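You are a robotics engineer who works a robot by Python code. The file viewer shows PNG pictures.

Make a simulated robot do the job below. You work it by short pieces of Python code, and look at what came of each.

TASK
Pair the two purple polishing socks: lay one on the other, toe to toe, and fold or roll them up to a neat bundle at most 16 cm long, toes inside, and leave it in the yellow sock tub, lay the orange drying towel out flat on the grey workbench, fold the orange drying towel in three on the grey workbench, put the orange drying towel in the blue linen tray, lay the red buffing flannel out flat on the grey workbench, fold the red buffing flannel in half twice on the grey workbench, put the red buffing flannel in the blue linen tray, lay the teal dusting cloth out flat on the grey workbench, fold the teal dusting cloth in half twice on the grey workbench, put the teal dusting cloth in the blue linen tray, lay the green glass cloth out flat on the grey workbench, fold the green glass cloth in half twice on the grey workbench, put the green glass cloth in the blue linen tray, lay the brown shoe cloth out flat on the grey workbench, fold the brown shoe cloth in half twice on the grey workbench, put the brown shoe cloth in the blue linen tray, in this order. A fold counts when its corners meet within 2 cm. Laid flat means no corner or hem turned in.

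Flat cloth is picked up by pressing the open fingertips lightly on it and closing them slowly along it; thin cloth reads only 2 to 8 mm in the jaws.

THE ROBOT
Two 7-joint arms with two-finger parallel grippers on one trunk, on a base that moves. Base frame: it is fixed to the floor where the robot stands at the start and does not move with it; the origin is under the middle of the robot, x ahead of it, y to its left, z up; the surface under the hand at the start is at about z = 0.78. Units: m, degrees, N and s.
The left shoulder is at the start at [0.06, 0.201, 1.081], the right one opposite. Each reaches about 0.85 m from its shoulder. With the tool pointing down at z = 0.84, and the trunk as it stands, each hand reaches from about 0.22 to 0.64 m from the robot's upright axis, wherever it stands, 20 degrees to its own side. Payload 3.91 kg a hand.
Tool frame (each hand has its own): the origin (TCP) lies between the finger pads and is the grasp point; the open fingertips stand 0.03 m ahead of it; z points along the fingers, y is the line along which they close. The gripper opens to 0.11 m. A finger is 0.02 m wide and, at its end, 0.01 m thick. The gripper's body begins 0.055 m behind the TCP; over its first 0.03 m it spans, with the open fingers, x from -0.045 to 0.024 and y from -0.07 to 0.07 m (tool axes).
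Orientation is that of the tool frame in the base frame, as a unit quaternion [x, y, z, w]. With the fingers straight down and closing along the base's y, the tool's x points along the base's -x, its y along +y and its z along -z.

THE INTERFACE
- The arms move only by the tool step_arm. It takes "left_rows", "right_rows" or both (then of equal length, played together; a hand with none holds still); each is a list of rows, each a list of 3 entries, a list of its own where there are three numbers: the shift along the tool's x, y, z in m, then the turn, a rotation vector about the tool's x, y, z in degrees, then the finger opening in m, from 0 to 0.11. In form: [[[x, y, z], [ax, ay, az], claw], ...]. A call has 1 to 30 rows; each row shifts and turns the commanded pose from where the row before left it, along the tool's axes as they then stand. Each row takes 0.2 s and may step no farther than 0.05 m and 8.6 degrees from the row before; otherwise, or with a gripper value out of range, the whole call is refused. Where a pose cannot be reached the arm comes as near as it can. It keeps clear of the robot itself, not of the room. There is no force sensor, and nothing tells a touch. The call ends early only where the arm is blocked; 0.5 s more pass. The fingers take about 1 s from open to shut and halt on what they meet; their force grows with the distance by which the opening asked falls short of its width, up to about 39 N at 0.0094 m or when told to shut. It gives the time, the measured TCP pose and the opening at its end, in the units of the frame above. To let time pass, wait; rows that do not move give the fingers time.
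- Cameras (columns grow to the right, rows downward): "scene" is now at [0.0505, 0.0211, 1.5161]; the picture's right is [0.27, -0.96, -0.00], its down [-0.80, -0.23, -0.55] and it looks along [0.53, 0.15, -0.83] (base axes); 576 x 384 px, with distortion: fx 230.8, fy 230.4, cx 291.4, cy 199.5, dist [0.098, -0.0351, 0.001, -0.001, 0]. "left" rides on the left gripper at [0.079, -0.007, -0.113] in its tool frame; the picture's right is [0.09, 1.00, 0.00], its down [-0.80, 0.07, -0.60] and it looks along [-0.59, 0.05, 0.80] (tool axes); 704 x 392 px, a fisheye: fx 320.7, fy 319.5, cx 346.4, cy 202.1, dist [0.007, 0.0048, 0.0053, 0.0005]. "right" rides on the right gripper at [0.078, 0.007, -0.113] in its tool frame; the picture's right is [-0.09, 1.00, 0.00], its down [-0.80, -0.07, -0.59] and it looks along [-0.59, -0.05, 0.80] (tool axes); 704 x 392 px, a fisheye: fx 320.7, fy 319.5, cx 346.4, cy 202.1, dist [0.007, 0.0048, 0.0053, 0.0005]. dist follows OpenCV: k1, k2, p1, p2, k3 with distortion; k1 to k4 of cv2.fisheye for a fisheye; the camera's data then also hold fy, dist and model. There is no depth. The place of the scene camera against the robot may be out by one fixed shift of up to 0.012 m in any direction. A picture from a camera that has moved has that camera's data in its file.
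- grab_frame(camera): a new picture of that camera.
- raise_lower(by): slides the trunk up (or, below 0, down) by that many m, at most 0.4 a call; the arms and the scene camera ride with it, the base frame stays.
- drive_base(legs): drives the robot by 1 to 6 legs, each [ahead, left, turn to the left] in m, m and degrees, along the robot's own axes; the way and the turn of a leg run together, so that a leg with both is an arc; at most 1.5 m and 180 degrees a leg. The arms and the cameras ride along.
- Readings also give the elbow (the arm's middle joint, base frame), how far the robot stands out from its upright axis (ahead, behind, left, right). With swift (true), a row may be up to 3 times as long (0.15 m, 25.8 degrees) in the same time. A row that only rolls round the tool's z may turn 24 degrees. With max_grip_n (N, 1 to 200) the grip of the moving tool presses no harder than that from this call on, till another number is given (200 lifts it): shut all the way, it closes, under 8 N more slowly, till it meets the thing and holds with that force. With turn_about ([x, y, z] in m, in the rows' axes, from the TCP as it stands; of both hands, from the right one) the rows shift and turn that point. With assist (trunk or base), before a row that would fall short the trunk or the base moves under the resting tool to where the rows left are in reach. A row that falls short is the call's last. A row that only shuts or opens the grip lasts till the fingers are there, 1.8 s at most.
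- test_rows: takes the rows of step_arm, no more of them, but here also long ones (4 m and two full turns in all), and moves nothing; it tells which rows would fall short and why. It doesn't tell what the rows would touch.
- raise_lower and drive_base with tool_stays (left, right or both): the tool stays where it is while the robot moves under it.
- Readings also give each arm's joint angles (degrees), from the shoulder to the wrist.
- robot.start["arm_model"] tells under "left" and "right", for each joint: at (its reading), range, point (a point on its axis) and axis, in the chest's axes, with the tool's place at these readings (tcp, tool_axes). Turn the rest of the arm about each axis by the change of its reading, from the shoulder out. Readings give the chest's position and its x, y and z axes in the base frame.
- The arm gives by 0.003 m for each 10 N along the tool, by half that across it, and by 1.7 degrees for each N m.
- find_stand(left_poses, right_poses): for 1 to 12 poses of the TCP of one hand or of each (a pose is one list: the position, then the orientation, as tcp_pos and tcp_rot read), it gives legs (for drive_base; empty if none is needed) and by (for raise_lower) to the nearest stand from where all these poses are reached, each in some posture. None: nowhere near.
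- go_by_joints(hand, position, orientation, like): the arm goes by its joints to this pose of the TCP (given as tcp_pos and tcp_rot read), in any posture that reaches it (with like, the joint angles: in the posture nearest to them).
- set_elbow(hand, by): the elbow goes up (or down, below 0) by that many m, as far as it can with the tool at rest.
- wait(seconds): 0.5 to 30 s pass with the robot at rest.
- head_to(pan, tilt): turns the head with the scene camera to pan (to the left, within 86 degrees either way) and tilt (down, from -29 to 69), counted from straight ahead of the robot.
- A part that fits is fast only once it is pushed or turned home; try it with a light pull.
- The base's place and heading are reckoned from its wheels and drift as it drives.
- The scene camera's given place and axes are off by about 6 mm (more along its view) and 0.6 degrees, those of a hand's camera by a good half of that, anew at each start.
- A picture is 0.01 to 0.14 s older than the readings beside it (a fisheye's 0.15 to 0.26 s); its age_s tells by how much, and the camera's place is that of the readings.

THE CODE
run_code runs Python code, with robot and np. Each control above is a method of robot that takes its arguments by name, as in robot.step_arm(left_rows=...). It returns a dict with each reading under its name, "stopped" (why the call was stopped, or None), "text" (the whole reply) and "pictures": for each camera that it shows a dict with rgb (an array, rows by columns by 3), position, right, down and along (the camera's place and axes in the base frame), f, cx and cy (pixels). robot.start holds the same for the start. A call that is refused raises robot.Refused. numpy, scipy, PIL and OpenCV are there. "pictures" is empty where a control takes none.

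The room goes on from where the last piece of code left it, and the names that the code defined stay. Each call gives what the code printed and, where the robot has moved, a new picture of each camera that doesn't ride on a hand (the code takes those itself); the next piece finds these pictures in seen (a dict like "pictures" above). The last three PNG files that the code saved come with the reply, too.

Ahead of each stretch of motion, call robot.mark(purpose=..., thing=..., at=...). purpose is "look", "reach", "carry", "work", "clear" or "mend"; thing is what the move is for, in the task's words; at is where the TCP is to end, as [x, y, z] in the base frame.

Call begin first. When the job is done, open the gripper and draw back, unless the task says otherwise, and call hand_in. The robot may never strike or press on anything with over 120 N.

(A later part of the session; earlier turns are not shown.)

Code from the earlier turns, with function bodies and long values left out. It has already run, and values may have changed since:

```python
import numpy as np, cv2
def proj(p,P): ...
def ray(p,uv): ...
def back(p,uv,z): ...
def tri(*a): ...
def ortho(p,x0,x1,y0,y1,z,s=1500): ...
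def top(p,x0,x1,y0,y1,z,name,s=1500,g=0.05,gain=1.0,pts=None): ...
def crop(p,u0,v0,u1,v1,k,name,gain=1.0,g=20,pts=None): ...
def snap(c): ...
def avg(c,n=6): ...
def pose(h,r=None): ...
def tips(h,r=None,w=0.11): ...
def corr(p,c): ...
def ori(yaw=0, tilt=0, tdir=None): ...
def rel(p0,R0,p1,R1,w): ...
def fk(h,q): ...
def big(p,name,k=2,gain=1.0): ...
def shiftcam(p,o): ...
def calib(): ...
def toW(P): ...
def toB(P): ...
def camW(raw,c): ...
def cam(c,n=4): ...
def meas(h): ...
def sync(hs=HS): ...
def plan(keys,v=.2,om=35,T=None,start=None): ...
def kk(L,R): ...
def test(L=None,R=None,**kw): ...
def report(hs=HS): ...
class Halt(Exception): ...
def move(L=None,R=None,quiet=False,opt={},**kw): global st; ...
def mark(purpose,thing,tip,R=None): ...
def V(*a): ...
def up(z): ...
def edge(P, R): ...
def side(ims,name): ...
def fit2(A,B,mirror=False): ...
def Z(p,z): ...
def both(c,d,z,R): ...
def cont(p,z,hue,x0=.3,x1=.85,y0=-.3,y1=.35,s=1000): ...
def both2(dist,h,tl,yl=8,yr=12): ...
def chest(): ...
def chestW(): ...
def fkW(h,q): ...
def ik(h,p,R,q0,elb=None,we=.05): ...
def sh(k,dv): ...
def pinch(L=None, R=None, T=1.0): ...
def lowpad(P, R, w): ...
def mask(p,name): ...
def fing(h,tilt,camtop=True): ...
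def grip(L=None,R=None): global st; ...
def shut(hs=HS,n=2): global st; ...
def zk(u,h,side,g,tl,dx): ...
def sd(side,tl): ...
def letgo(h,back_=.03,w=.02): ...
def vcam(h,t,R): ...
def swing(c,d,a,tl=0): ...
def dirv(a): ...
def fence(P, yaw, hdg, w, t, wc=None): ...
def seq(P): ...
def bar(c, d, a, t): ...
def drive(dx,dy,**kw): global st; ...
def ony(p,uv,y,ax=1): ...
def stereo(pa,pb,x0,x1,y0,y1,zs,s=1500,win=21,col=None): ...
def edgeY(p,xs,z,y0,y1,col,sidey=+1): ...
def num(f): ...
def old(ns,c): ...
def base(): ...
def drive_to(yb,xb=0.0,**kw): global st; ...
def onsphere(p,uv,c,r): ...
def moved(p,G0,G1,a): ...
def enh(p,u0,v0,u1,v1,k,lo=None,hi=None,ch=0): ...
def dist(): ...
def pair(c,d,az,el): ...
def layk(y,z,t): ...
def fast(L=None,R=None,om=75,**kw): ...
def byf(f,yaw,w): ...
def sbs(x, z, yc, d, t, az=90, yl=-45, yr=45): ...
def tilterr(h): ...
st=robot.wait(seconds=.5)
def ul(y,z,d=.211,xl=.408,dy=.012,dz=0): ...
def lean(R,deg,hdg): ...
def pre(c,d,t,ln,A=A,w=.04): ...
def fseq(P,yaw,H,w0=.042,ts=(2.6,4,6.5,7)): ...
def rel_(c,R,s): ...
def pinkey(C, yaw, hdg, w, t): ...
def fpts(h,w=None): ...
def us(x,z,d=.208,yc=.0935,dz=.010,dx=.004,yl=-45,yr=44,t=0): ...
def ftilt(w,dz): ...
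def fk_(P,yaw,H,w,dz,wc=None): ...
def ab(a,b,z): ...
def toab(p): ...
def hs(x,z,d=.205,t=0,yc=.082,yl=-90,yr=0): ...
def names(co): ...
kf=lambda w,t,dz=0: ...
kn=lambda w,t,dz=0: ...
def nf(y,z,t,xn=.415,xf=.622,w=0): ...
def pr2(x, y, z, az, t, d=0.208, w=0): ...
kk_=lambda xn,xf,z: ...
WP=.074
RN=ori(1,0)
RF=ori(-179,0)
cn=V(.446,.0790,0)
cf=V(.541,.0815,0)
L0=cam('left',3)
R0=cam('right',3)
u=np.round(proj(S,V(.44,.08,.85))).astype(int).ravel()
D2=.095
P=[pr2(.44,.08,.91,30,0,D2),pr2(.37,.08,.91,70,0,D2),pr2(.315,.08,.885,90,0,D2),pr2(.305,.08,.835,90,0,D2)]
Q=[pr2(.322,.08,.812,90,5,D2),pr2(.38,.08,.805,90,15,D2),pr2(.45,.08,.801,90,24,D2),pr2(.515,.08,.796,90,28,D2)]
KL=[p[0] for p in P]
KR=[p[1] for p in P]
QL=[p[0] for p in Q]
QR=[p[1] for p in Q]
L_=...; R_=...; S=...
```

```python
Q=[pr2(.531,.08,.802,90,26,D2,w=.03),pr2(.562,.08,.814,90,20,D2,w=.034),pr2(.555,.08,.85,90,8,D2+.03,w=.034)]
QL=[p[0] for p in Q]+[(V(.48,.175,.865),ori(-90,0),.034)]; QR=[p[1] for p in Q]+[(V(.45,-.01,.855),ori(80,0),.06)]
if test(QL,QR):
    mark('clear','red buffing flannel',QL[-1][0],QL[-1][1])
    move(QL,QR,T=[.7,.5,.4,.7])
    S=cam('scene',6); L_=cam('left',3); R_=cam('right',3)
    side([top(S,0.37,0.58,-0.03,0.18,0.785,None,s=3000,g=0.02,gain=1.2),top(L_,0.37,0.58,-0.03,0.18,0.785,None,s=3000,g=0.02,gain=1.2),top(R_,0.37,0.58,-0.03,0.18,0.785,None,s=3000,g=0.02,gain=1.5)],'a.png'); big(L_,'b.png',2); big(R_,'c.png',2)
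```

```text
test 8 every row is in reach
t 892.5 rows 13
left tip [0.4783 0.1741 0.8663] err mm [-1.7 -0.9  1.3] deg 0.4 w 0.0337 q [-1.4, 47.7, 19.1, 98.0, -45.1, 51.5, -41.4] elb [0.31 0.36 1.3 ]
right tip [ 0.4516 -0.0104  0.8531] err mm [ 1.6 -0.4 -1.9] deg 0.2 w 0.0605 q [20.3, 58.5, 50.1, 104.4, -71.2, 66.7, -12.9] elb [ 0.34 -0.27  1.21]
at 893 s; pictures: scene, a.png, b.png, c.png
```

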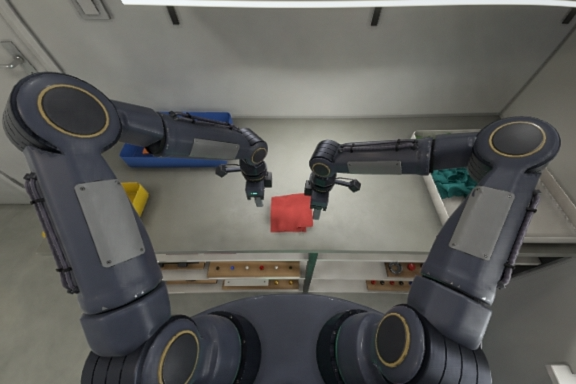

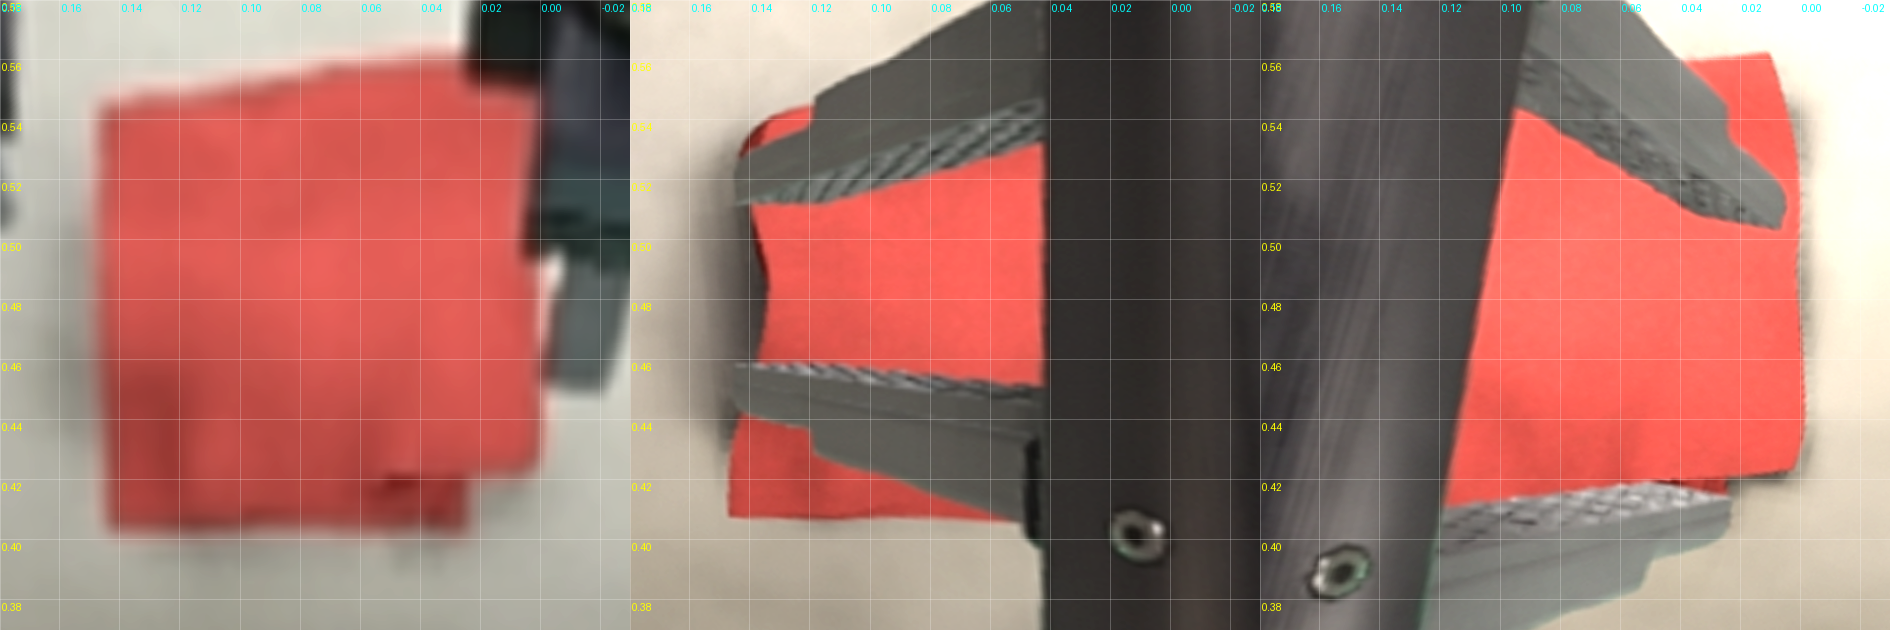

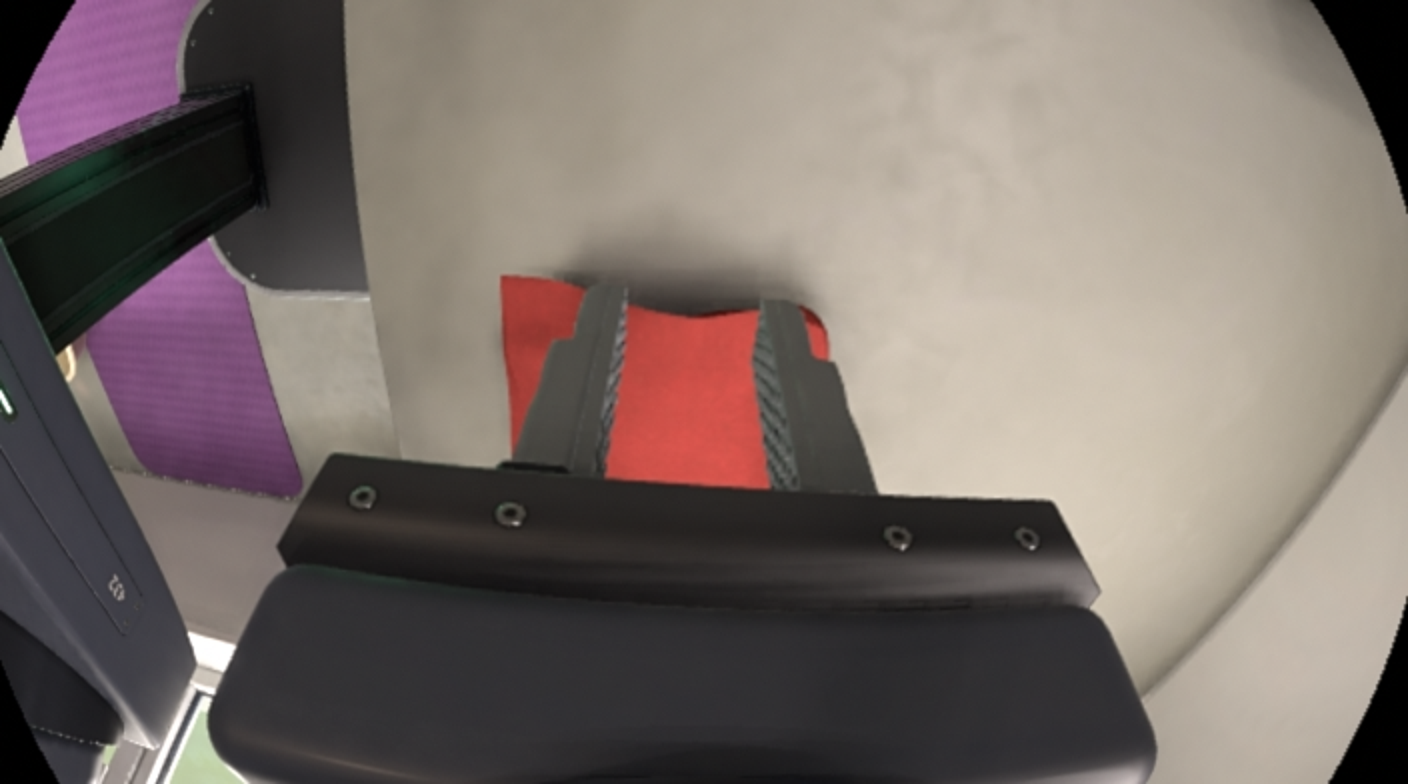

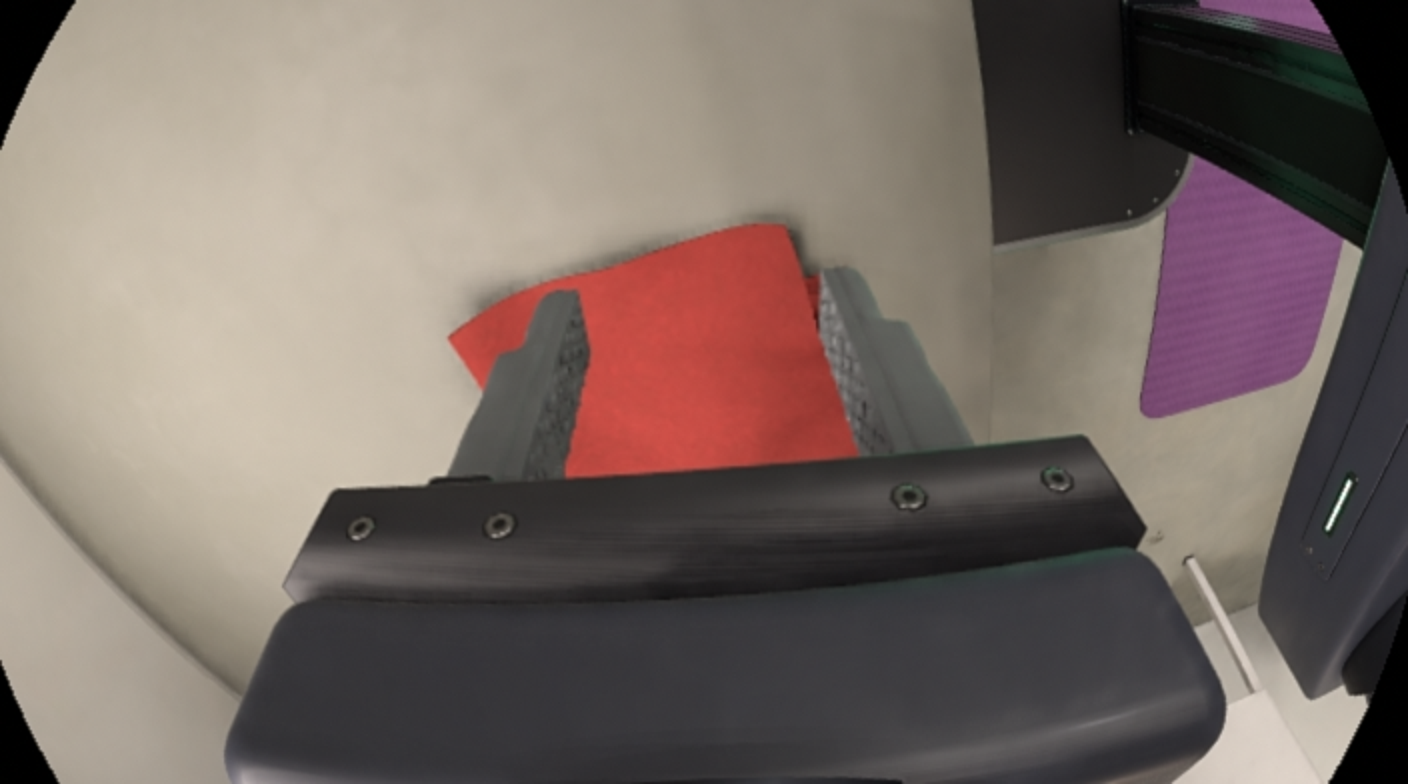

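```python
RP=lean(ori(-90,0),30,-90)
cc=V(.421,.027,0)
KL=[(V(.435,.135,.825),RP,0)]; KR=[(Z(cc,.81),ori(38,0),.034)]
mark('mend','red buffing flannel',Z(cc,.78),ori(38,0))
if fast(KL,KR,om=60):
    L_=cam('left',3); R_=cam('right',3)
    F=[Z(cc,.783)+dirv(128)*s+dirv(38)*t for s in(-.024,-.017,.017,.024) for t in(-.01,.01)]
    side([top(L_,0.38,0.50,0.08,0.19,0.785,None,s=6000,g=0.02,gain=1.2),top(R_,0.38,0.50,-0.02,0.10,0.783,None,s=6000,g=0.02,gain=1.6,pts=F)],'a.png'); big(L_,'b.png',2); big(R_,'c.png',2)
```

```text
test 5 every row is in reach
t 893.9 rows 5
left tip [0.4338 0.1356 0.8261] err mm [-1.2  0.6  1.1] deg 0.2 w 0.0 q [23.4, 52.8, 32.6, 110.4, -36.9, 26.7, -58.6] elb [0.31 0.45 1.23]
right tip [0.4229 0.0274 0.8103] err mm [1.9 0.4 0.3] deg 0.4 w 0.0335 q [11.9, 62.3, 41.4, 107.2, -74.5, 59.0, 39.0] elb [ 0.36 -0.23  1.21]
at 894 s; pictures: scene, a.png, b.png, c.png
```

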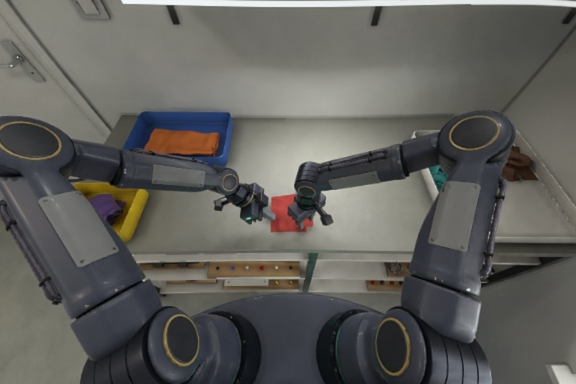

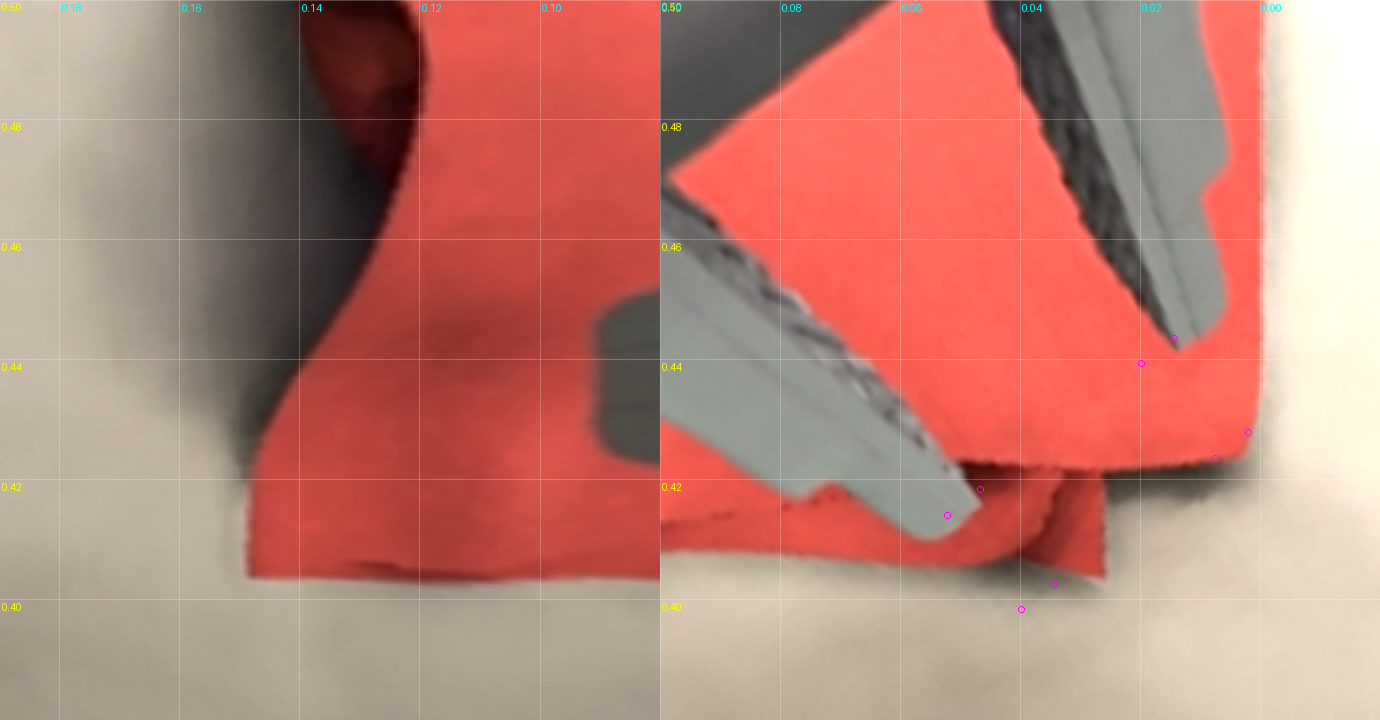

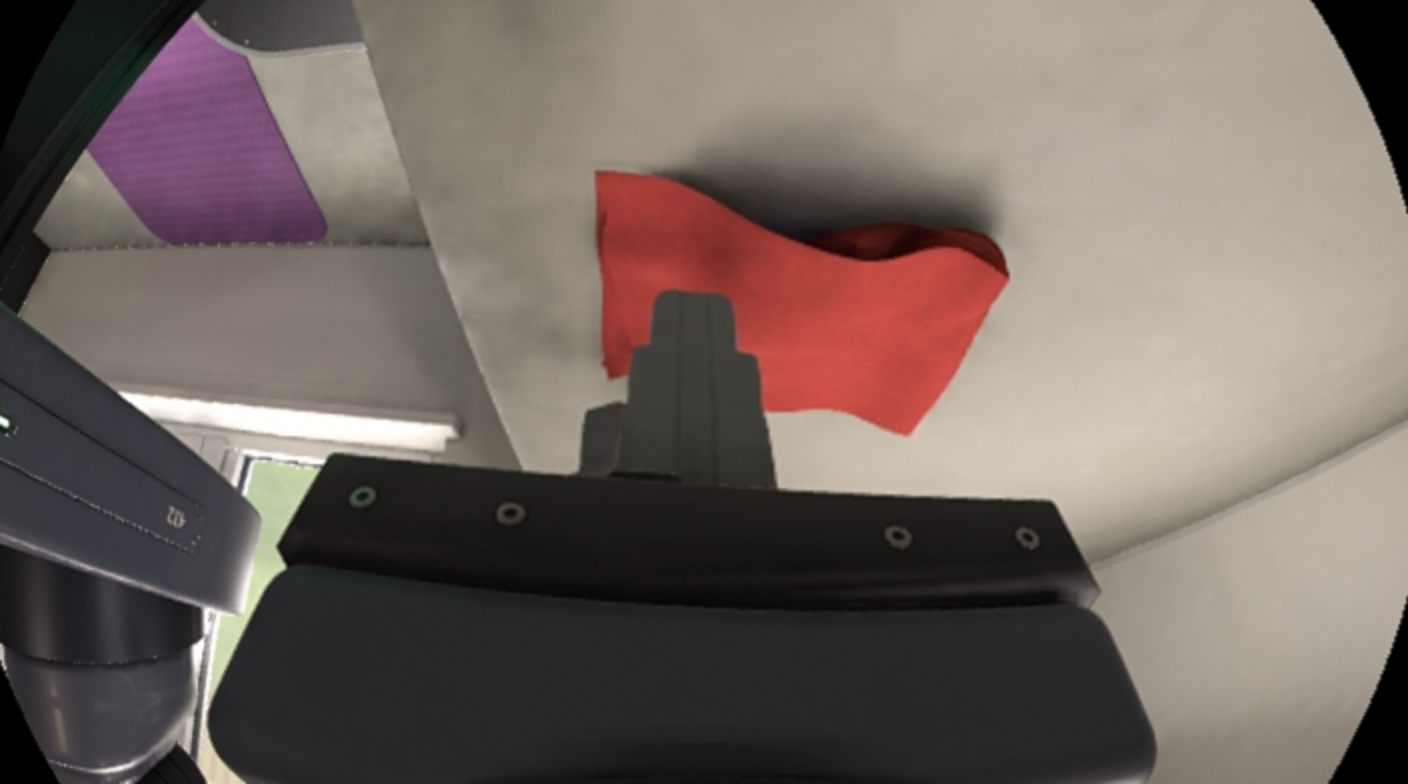

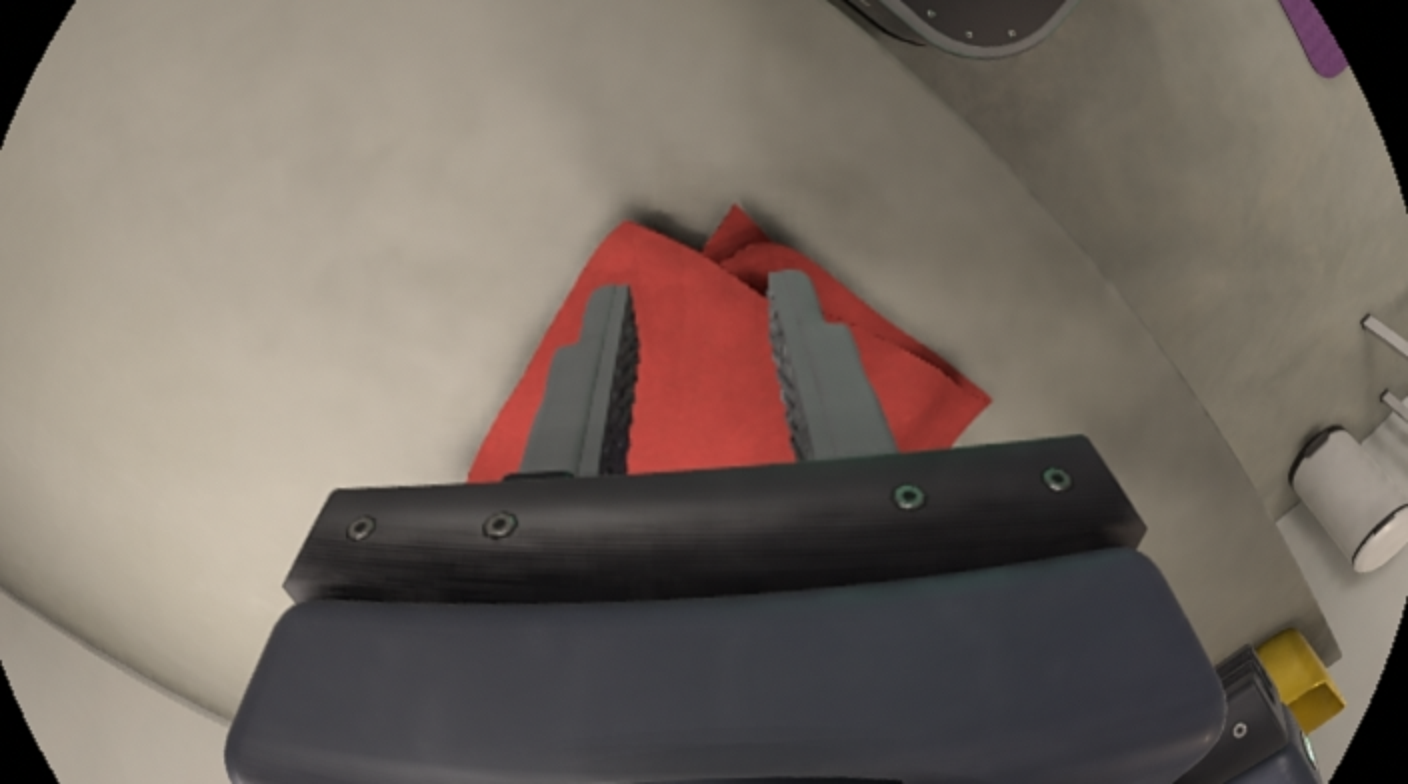

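```python
pin=V(.418,.131,.7845)
cc=V(.4205,.027,.7795); c2=cc+V(0,-.011,0)
mark('mend','red buffing flannel',c2,ori(38,0))
move([(pin,RP,0)],[(cc,ori(38,0),.034)],v=.06,quiet=True); print(fpts('right'))
move(None,[(c2,ori(38,0),.012)],T=[1.5]); print(fpts('right'))
L_=cam('left',3); R_=cam('right',3); S=cam('scene',6)
side([top(S,0.38,0.58,-0.03,0.17,0.785,None,s=3600,g=0.02,gain=1.2),top(R_,0.38,0.50,-0.03,0.10,0.783,None,s=6000,g=0.02,gain=1.6)],'a.png'); big(L_,'b.png',2); big(R_,'c.png',2)
```

```text
([(array([0.4324, 0.0139, 0.7831]), array([0.4367, 0.0084, 0.7832])), (array([0.4118, 0.0404, 0.7831]), array([0.4075, 0.0459, 0.783 ]))], -0.0)
t 897.7 rows 9
right tip [0.422  0.0167 0.7823] err mm [1.5 0.7 2.8] deg 0.6 w 0.0117 q [13.3, 64.2, 38.0, 107.9, -78.4, 54.9, 39.2] elb [ 0.36 -0.23  1.19]
([(array([0.4256, 0.0121, 0.7823]), array([0.43  , 0.0066, 0.7823])), (array([0.4184, 0.0213, 0.7823]), array([0.414 , 0.0268, 0.7823]))], -0.0001)
at 898 s; pictures: scene, a.png, b.png, c.png
```

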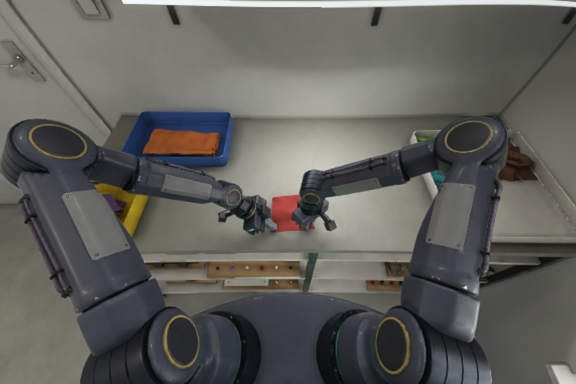

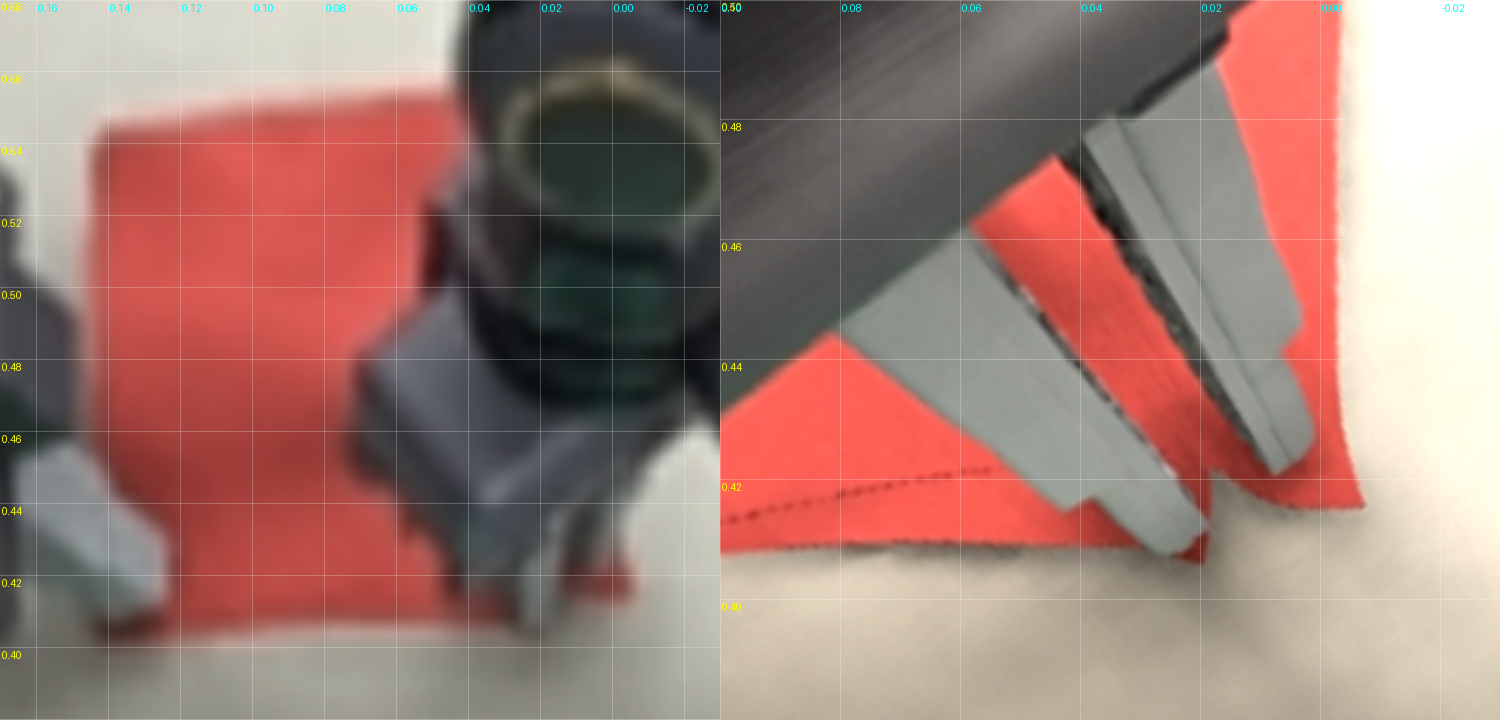

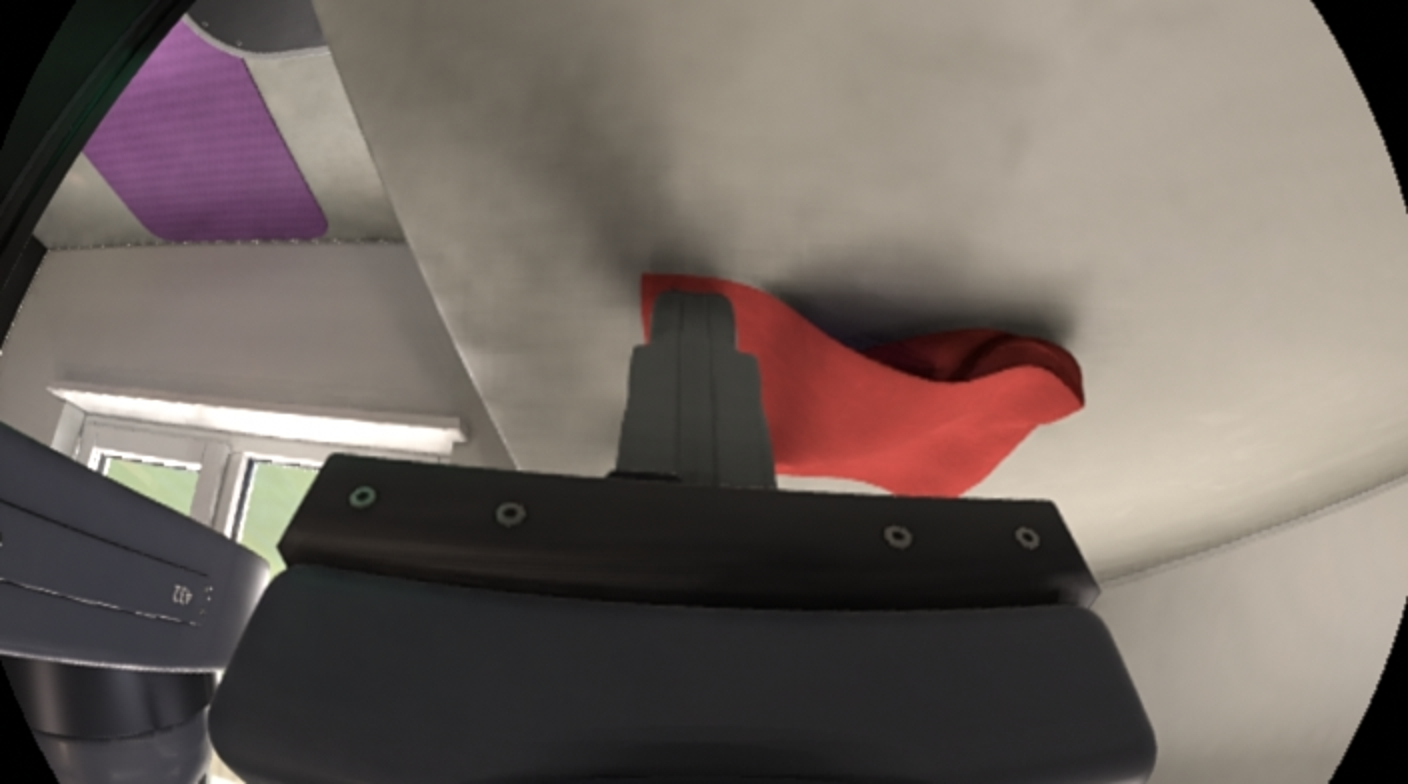

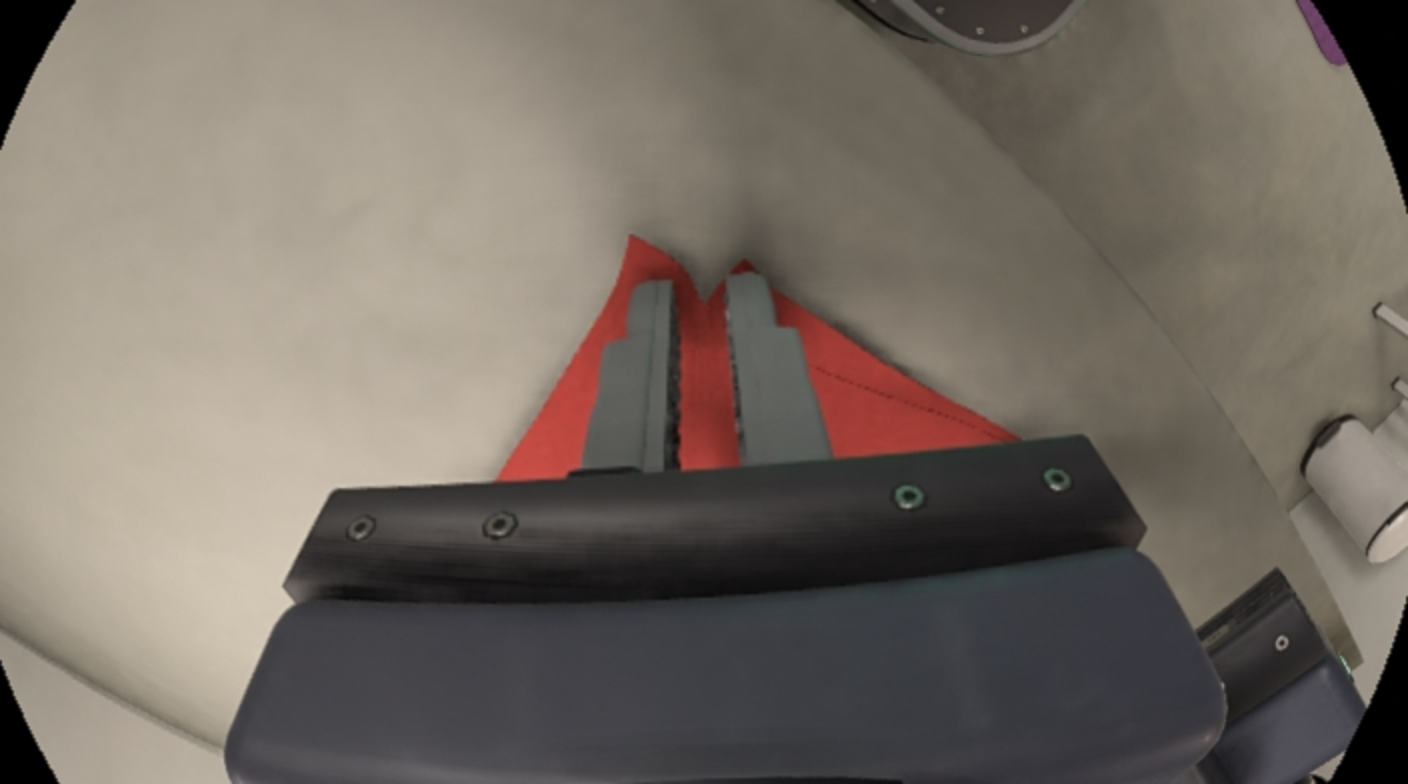

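```python
KL=[(pin+up(.03),RP,0),(V(.45,.19,.85),lean(ori(-90,0),15,-90),0)]
KR=[(Z(c2,.805),ori(38,0),.012),(V(.445,.03,.825),ori(15,48,15),.10)]
if test(KL,KR):
    mark('look','red buffing flannel',KR[-1][0],KR[-1][1])
    move(KL,KR,T=[.4,1.5])
    L_=cam('left',3); R_=cam('right',6); S=cam('scene',6); print(R_['position'])
    big(R_,'c.png',2,gain=1.4); big(L_,'b.png',2)
```

```text
test 11 every row is in reach
t 900.7 rows 12
left tip [0.4516 0.1894 0.8505] err mm [ 1.6 -0.6  0.5] deg 0.2 w 0.0 q [15.1, 44.6, 25.9, 107.6, -39.4, 38.1, -53.3] elb [0.29 0.43 1.29]
right tip [0.4472 0.0289 0.8246] err mm [ 2.2 -1.1 -0.4] deg 0.3 w 0.0993 q [21.7, 71.0, 37.6, 134.1, -157.8, 72.6, 116.4] elb [ 0.37 -0.27  1.15]
[ 0.2938 -0.0077  0.8671]
at 901 s; pictures: scene, c.png, b.png
```

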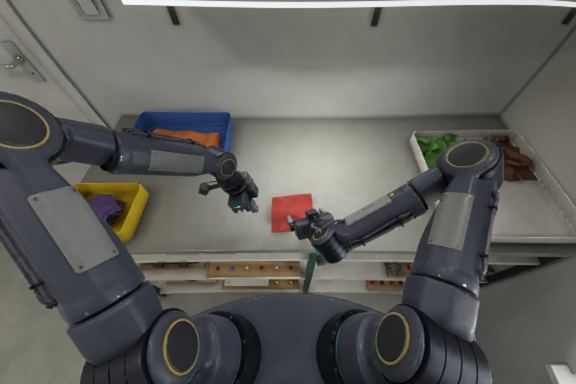

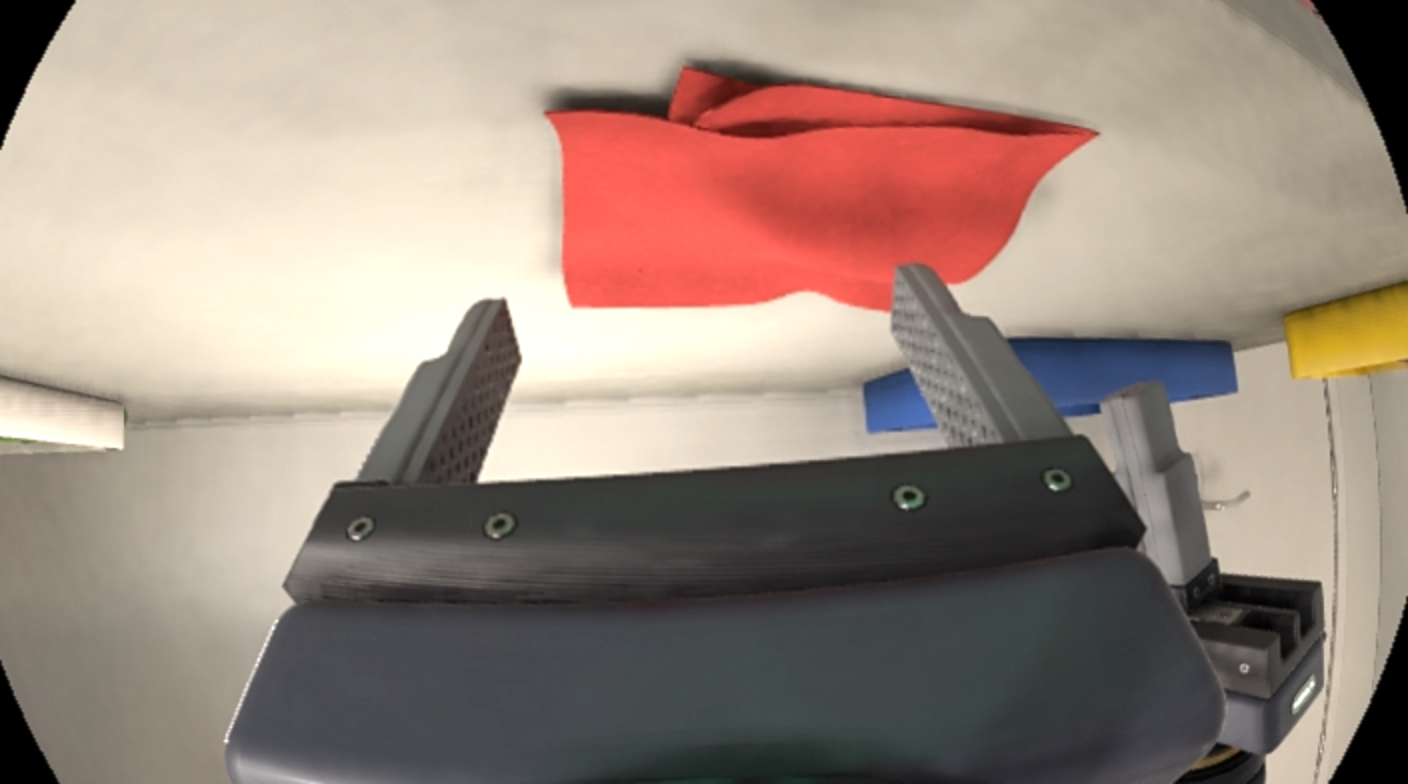

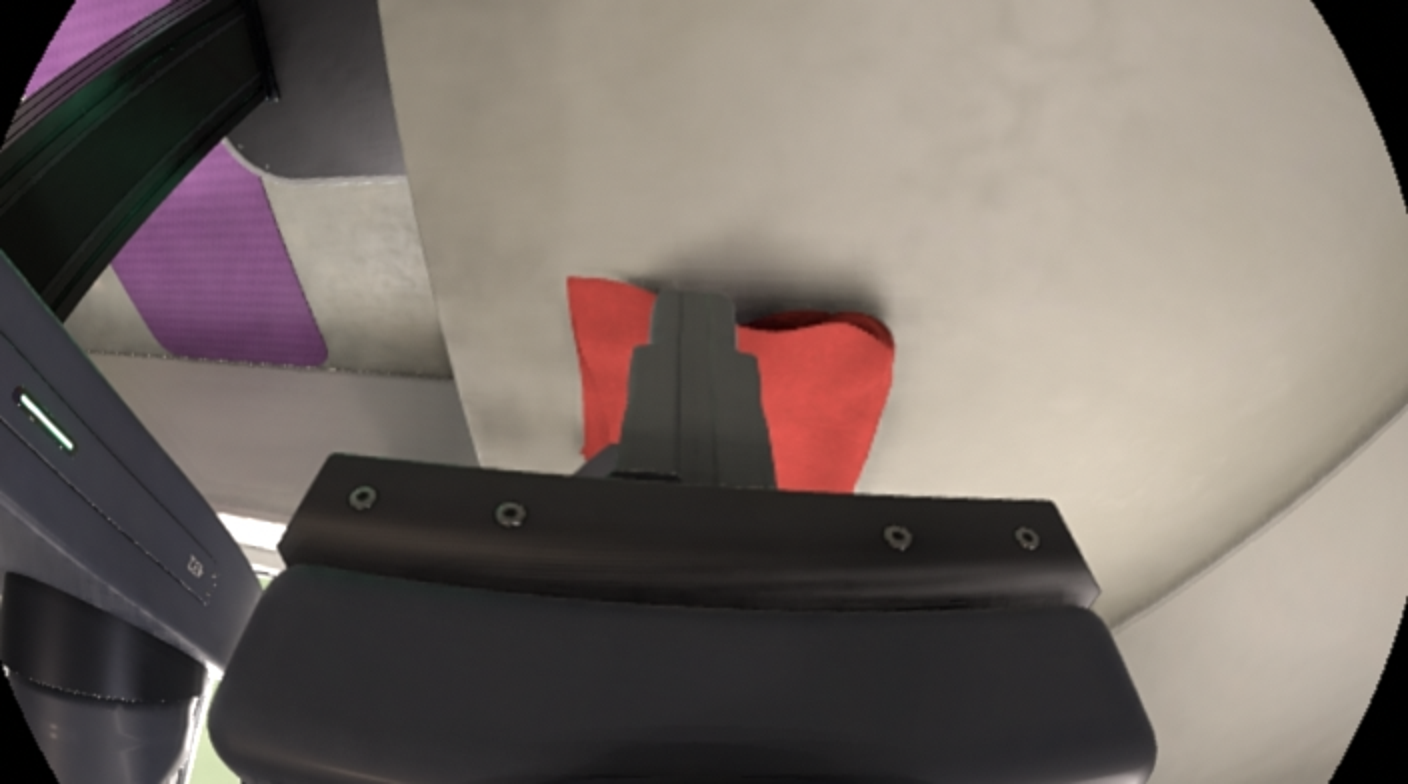

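```python
crop(R_,260,20,560,100,6,'a.png',gain=1.7,g=0)
side([top(S,0.38,0.58,-0.03,0.17,0.785,None,s=3600,g=0.02,gain=1.2),top(R_,0.38,0.58,-0.03,0.17,0.783,None,s=3600,g=0.02,gain=1.6)],'b.png')
```

```text
at 901 s; pictures: a.png, b.png
```

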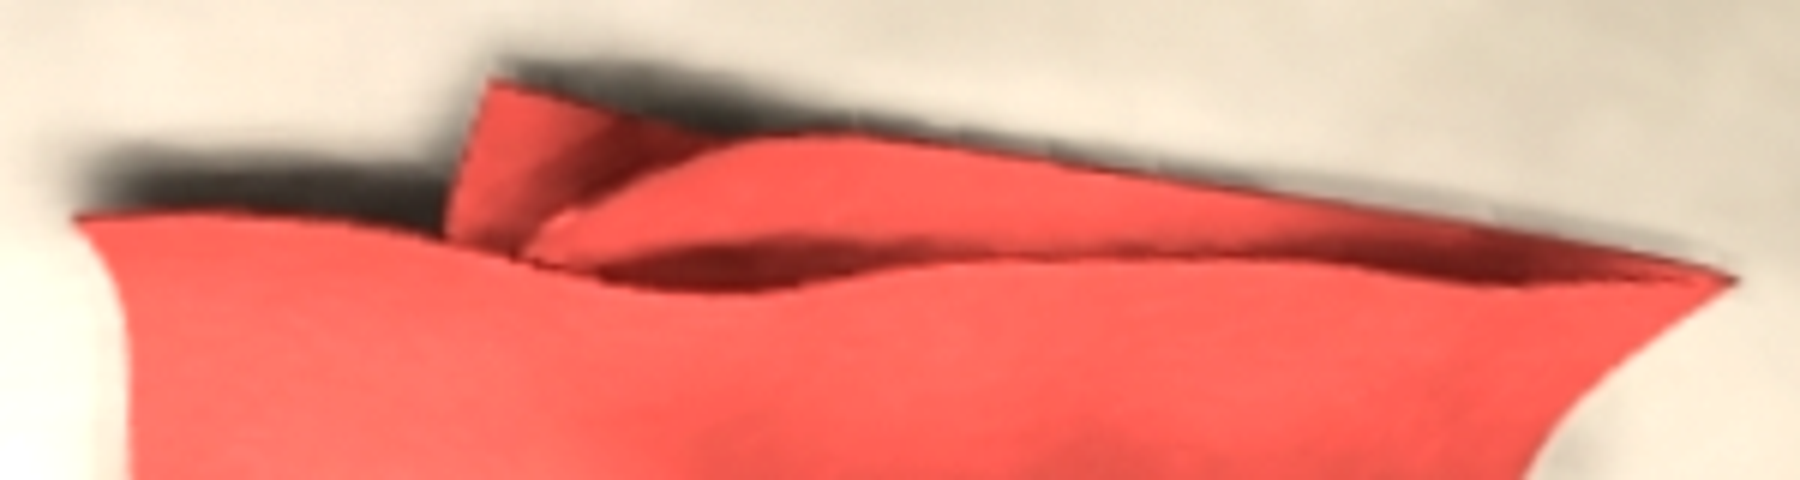

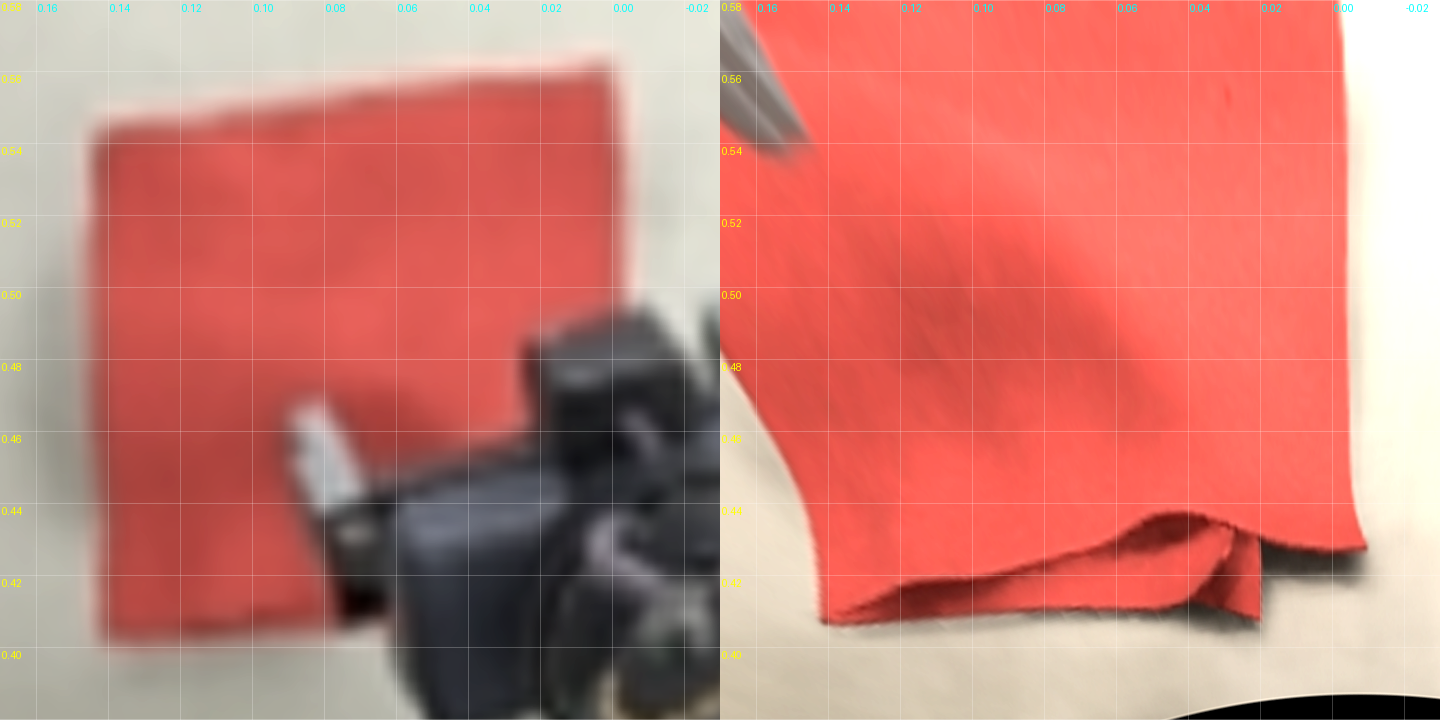

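```python
RP=lean(ori(-90,0),30,-90)
pr_=V(.4075,.040,.7805)
KL=[(V(.43,.13,.83),RP,0),(V(.427,.102,.812),RP,0)]; KR=[(V(.425,.03,.84),ori(55,20,30),.03),(Z(pr_,.808),ori(90,0),0)]
mark('mend','red buffing flannel',pr_,ori(90,0))
if fast(KL,KR,om=60):
    move([(V(.426,.102,.7865),RP,0)],[(pr_,ori(90,0),0)],v=.06); 
    R0=cam('right',3)
    move([(V(.425,.130,.7855),RP,0)],None,T=[1.2])
    L_=cam('left',3); R_=cam('right',3); S=cam('scene',6)
    side([top(R0,0.38,0.50,-0.03,0.08,0.783,None,s=5500,g=0.02,gain=1.6),top(R_,0.38,0.50,-0.03,0.08,0.783,None,s=5500,g=0.02,gain=1.6),top(S,0.38,0.58,-0.03,0.18,0.785,None,s=3300,g=0.02,gain=1.2)],'a.png'); big(L_,'b.png',2)
```

```text
test 9 every row is in reach
t 902.9 rows 9
left tip [0.4266 0.1015 0.8128] err mm [-0.4 -0.5  0.8] deg 0.5 w 0.0 q [15.7, 55.1, 27.8, 110.5, -37.3, 21.7, -54.0] elb [0.33 0.42 1.24]
right tip [0.4097 0.0396 0.8089] err mm [ 2.2 -0.4  0.9] deg 0.5 w 0.0001 q [3.7, 58.4, 32.2, 108.9, -68.3, 50.7, -13.3] elb [ 0.35 -0.2   1.24]
t 904.0 rows 4
left tip [0.424  0.1012 0.7875] err mm [-2.  -0.8  1. ] deg 0.5 w 0.0 q [15.0, 58.6, 25.0, 109.7, -39.0, 18.6, -54.1] elb [0.34 0.41 1.22]
right tip [0.4105 0.038  0.781 ] err mm [ 3.  -2.   0.5] deg 0.3 w 0.0001 q [3.2, 61.7, 29.2, 108.1, -71.7, 47.9, -11.3] elb [ 0.36 -0.19  1.22]
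t 906.0 rows 8
left tip [0.4241 0.1291 0.7862] err mm [-0.9 -0.9  0.7] deg 0.3 w 0.0 q [20.6, 57.5, 26.7, 110.6, -39.3, 20.3, -58.0] elb [0.33 0.44 1.22]
at 906 s; pictures: scene, a.png, b.png
```

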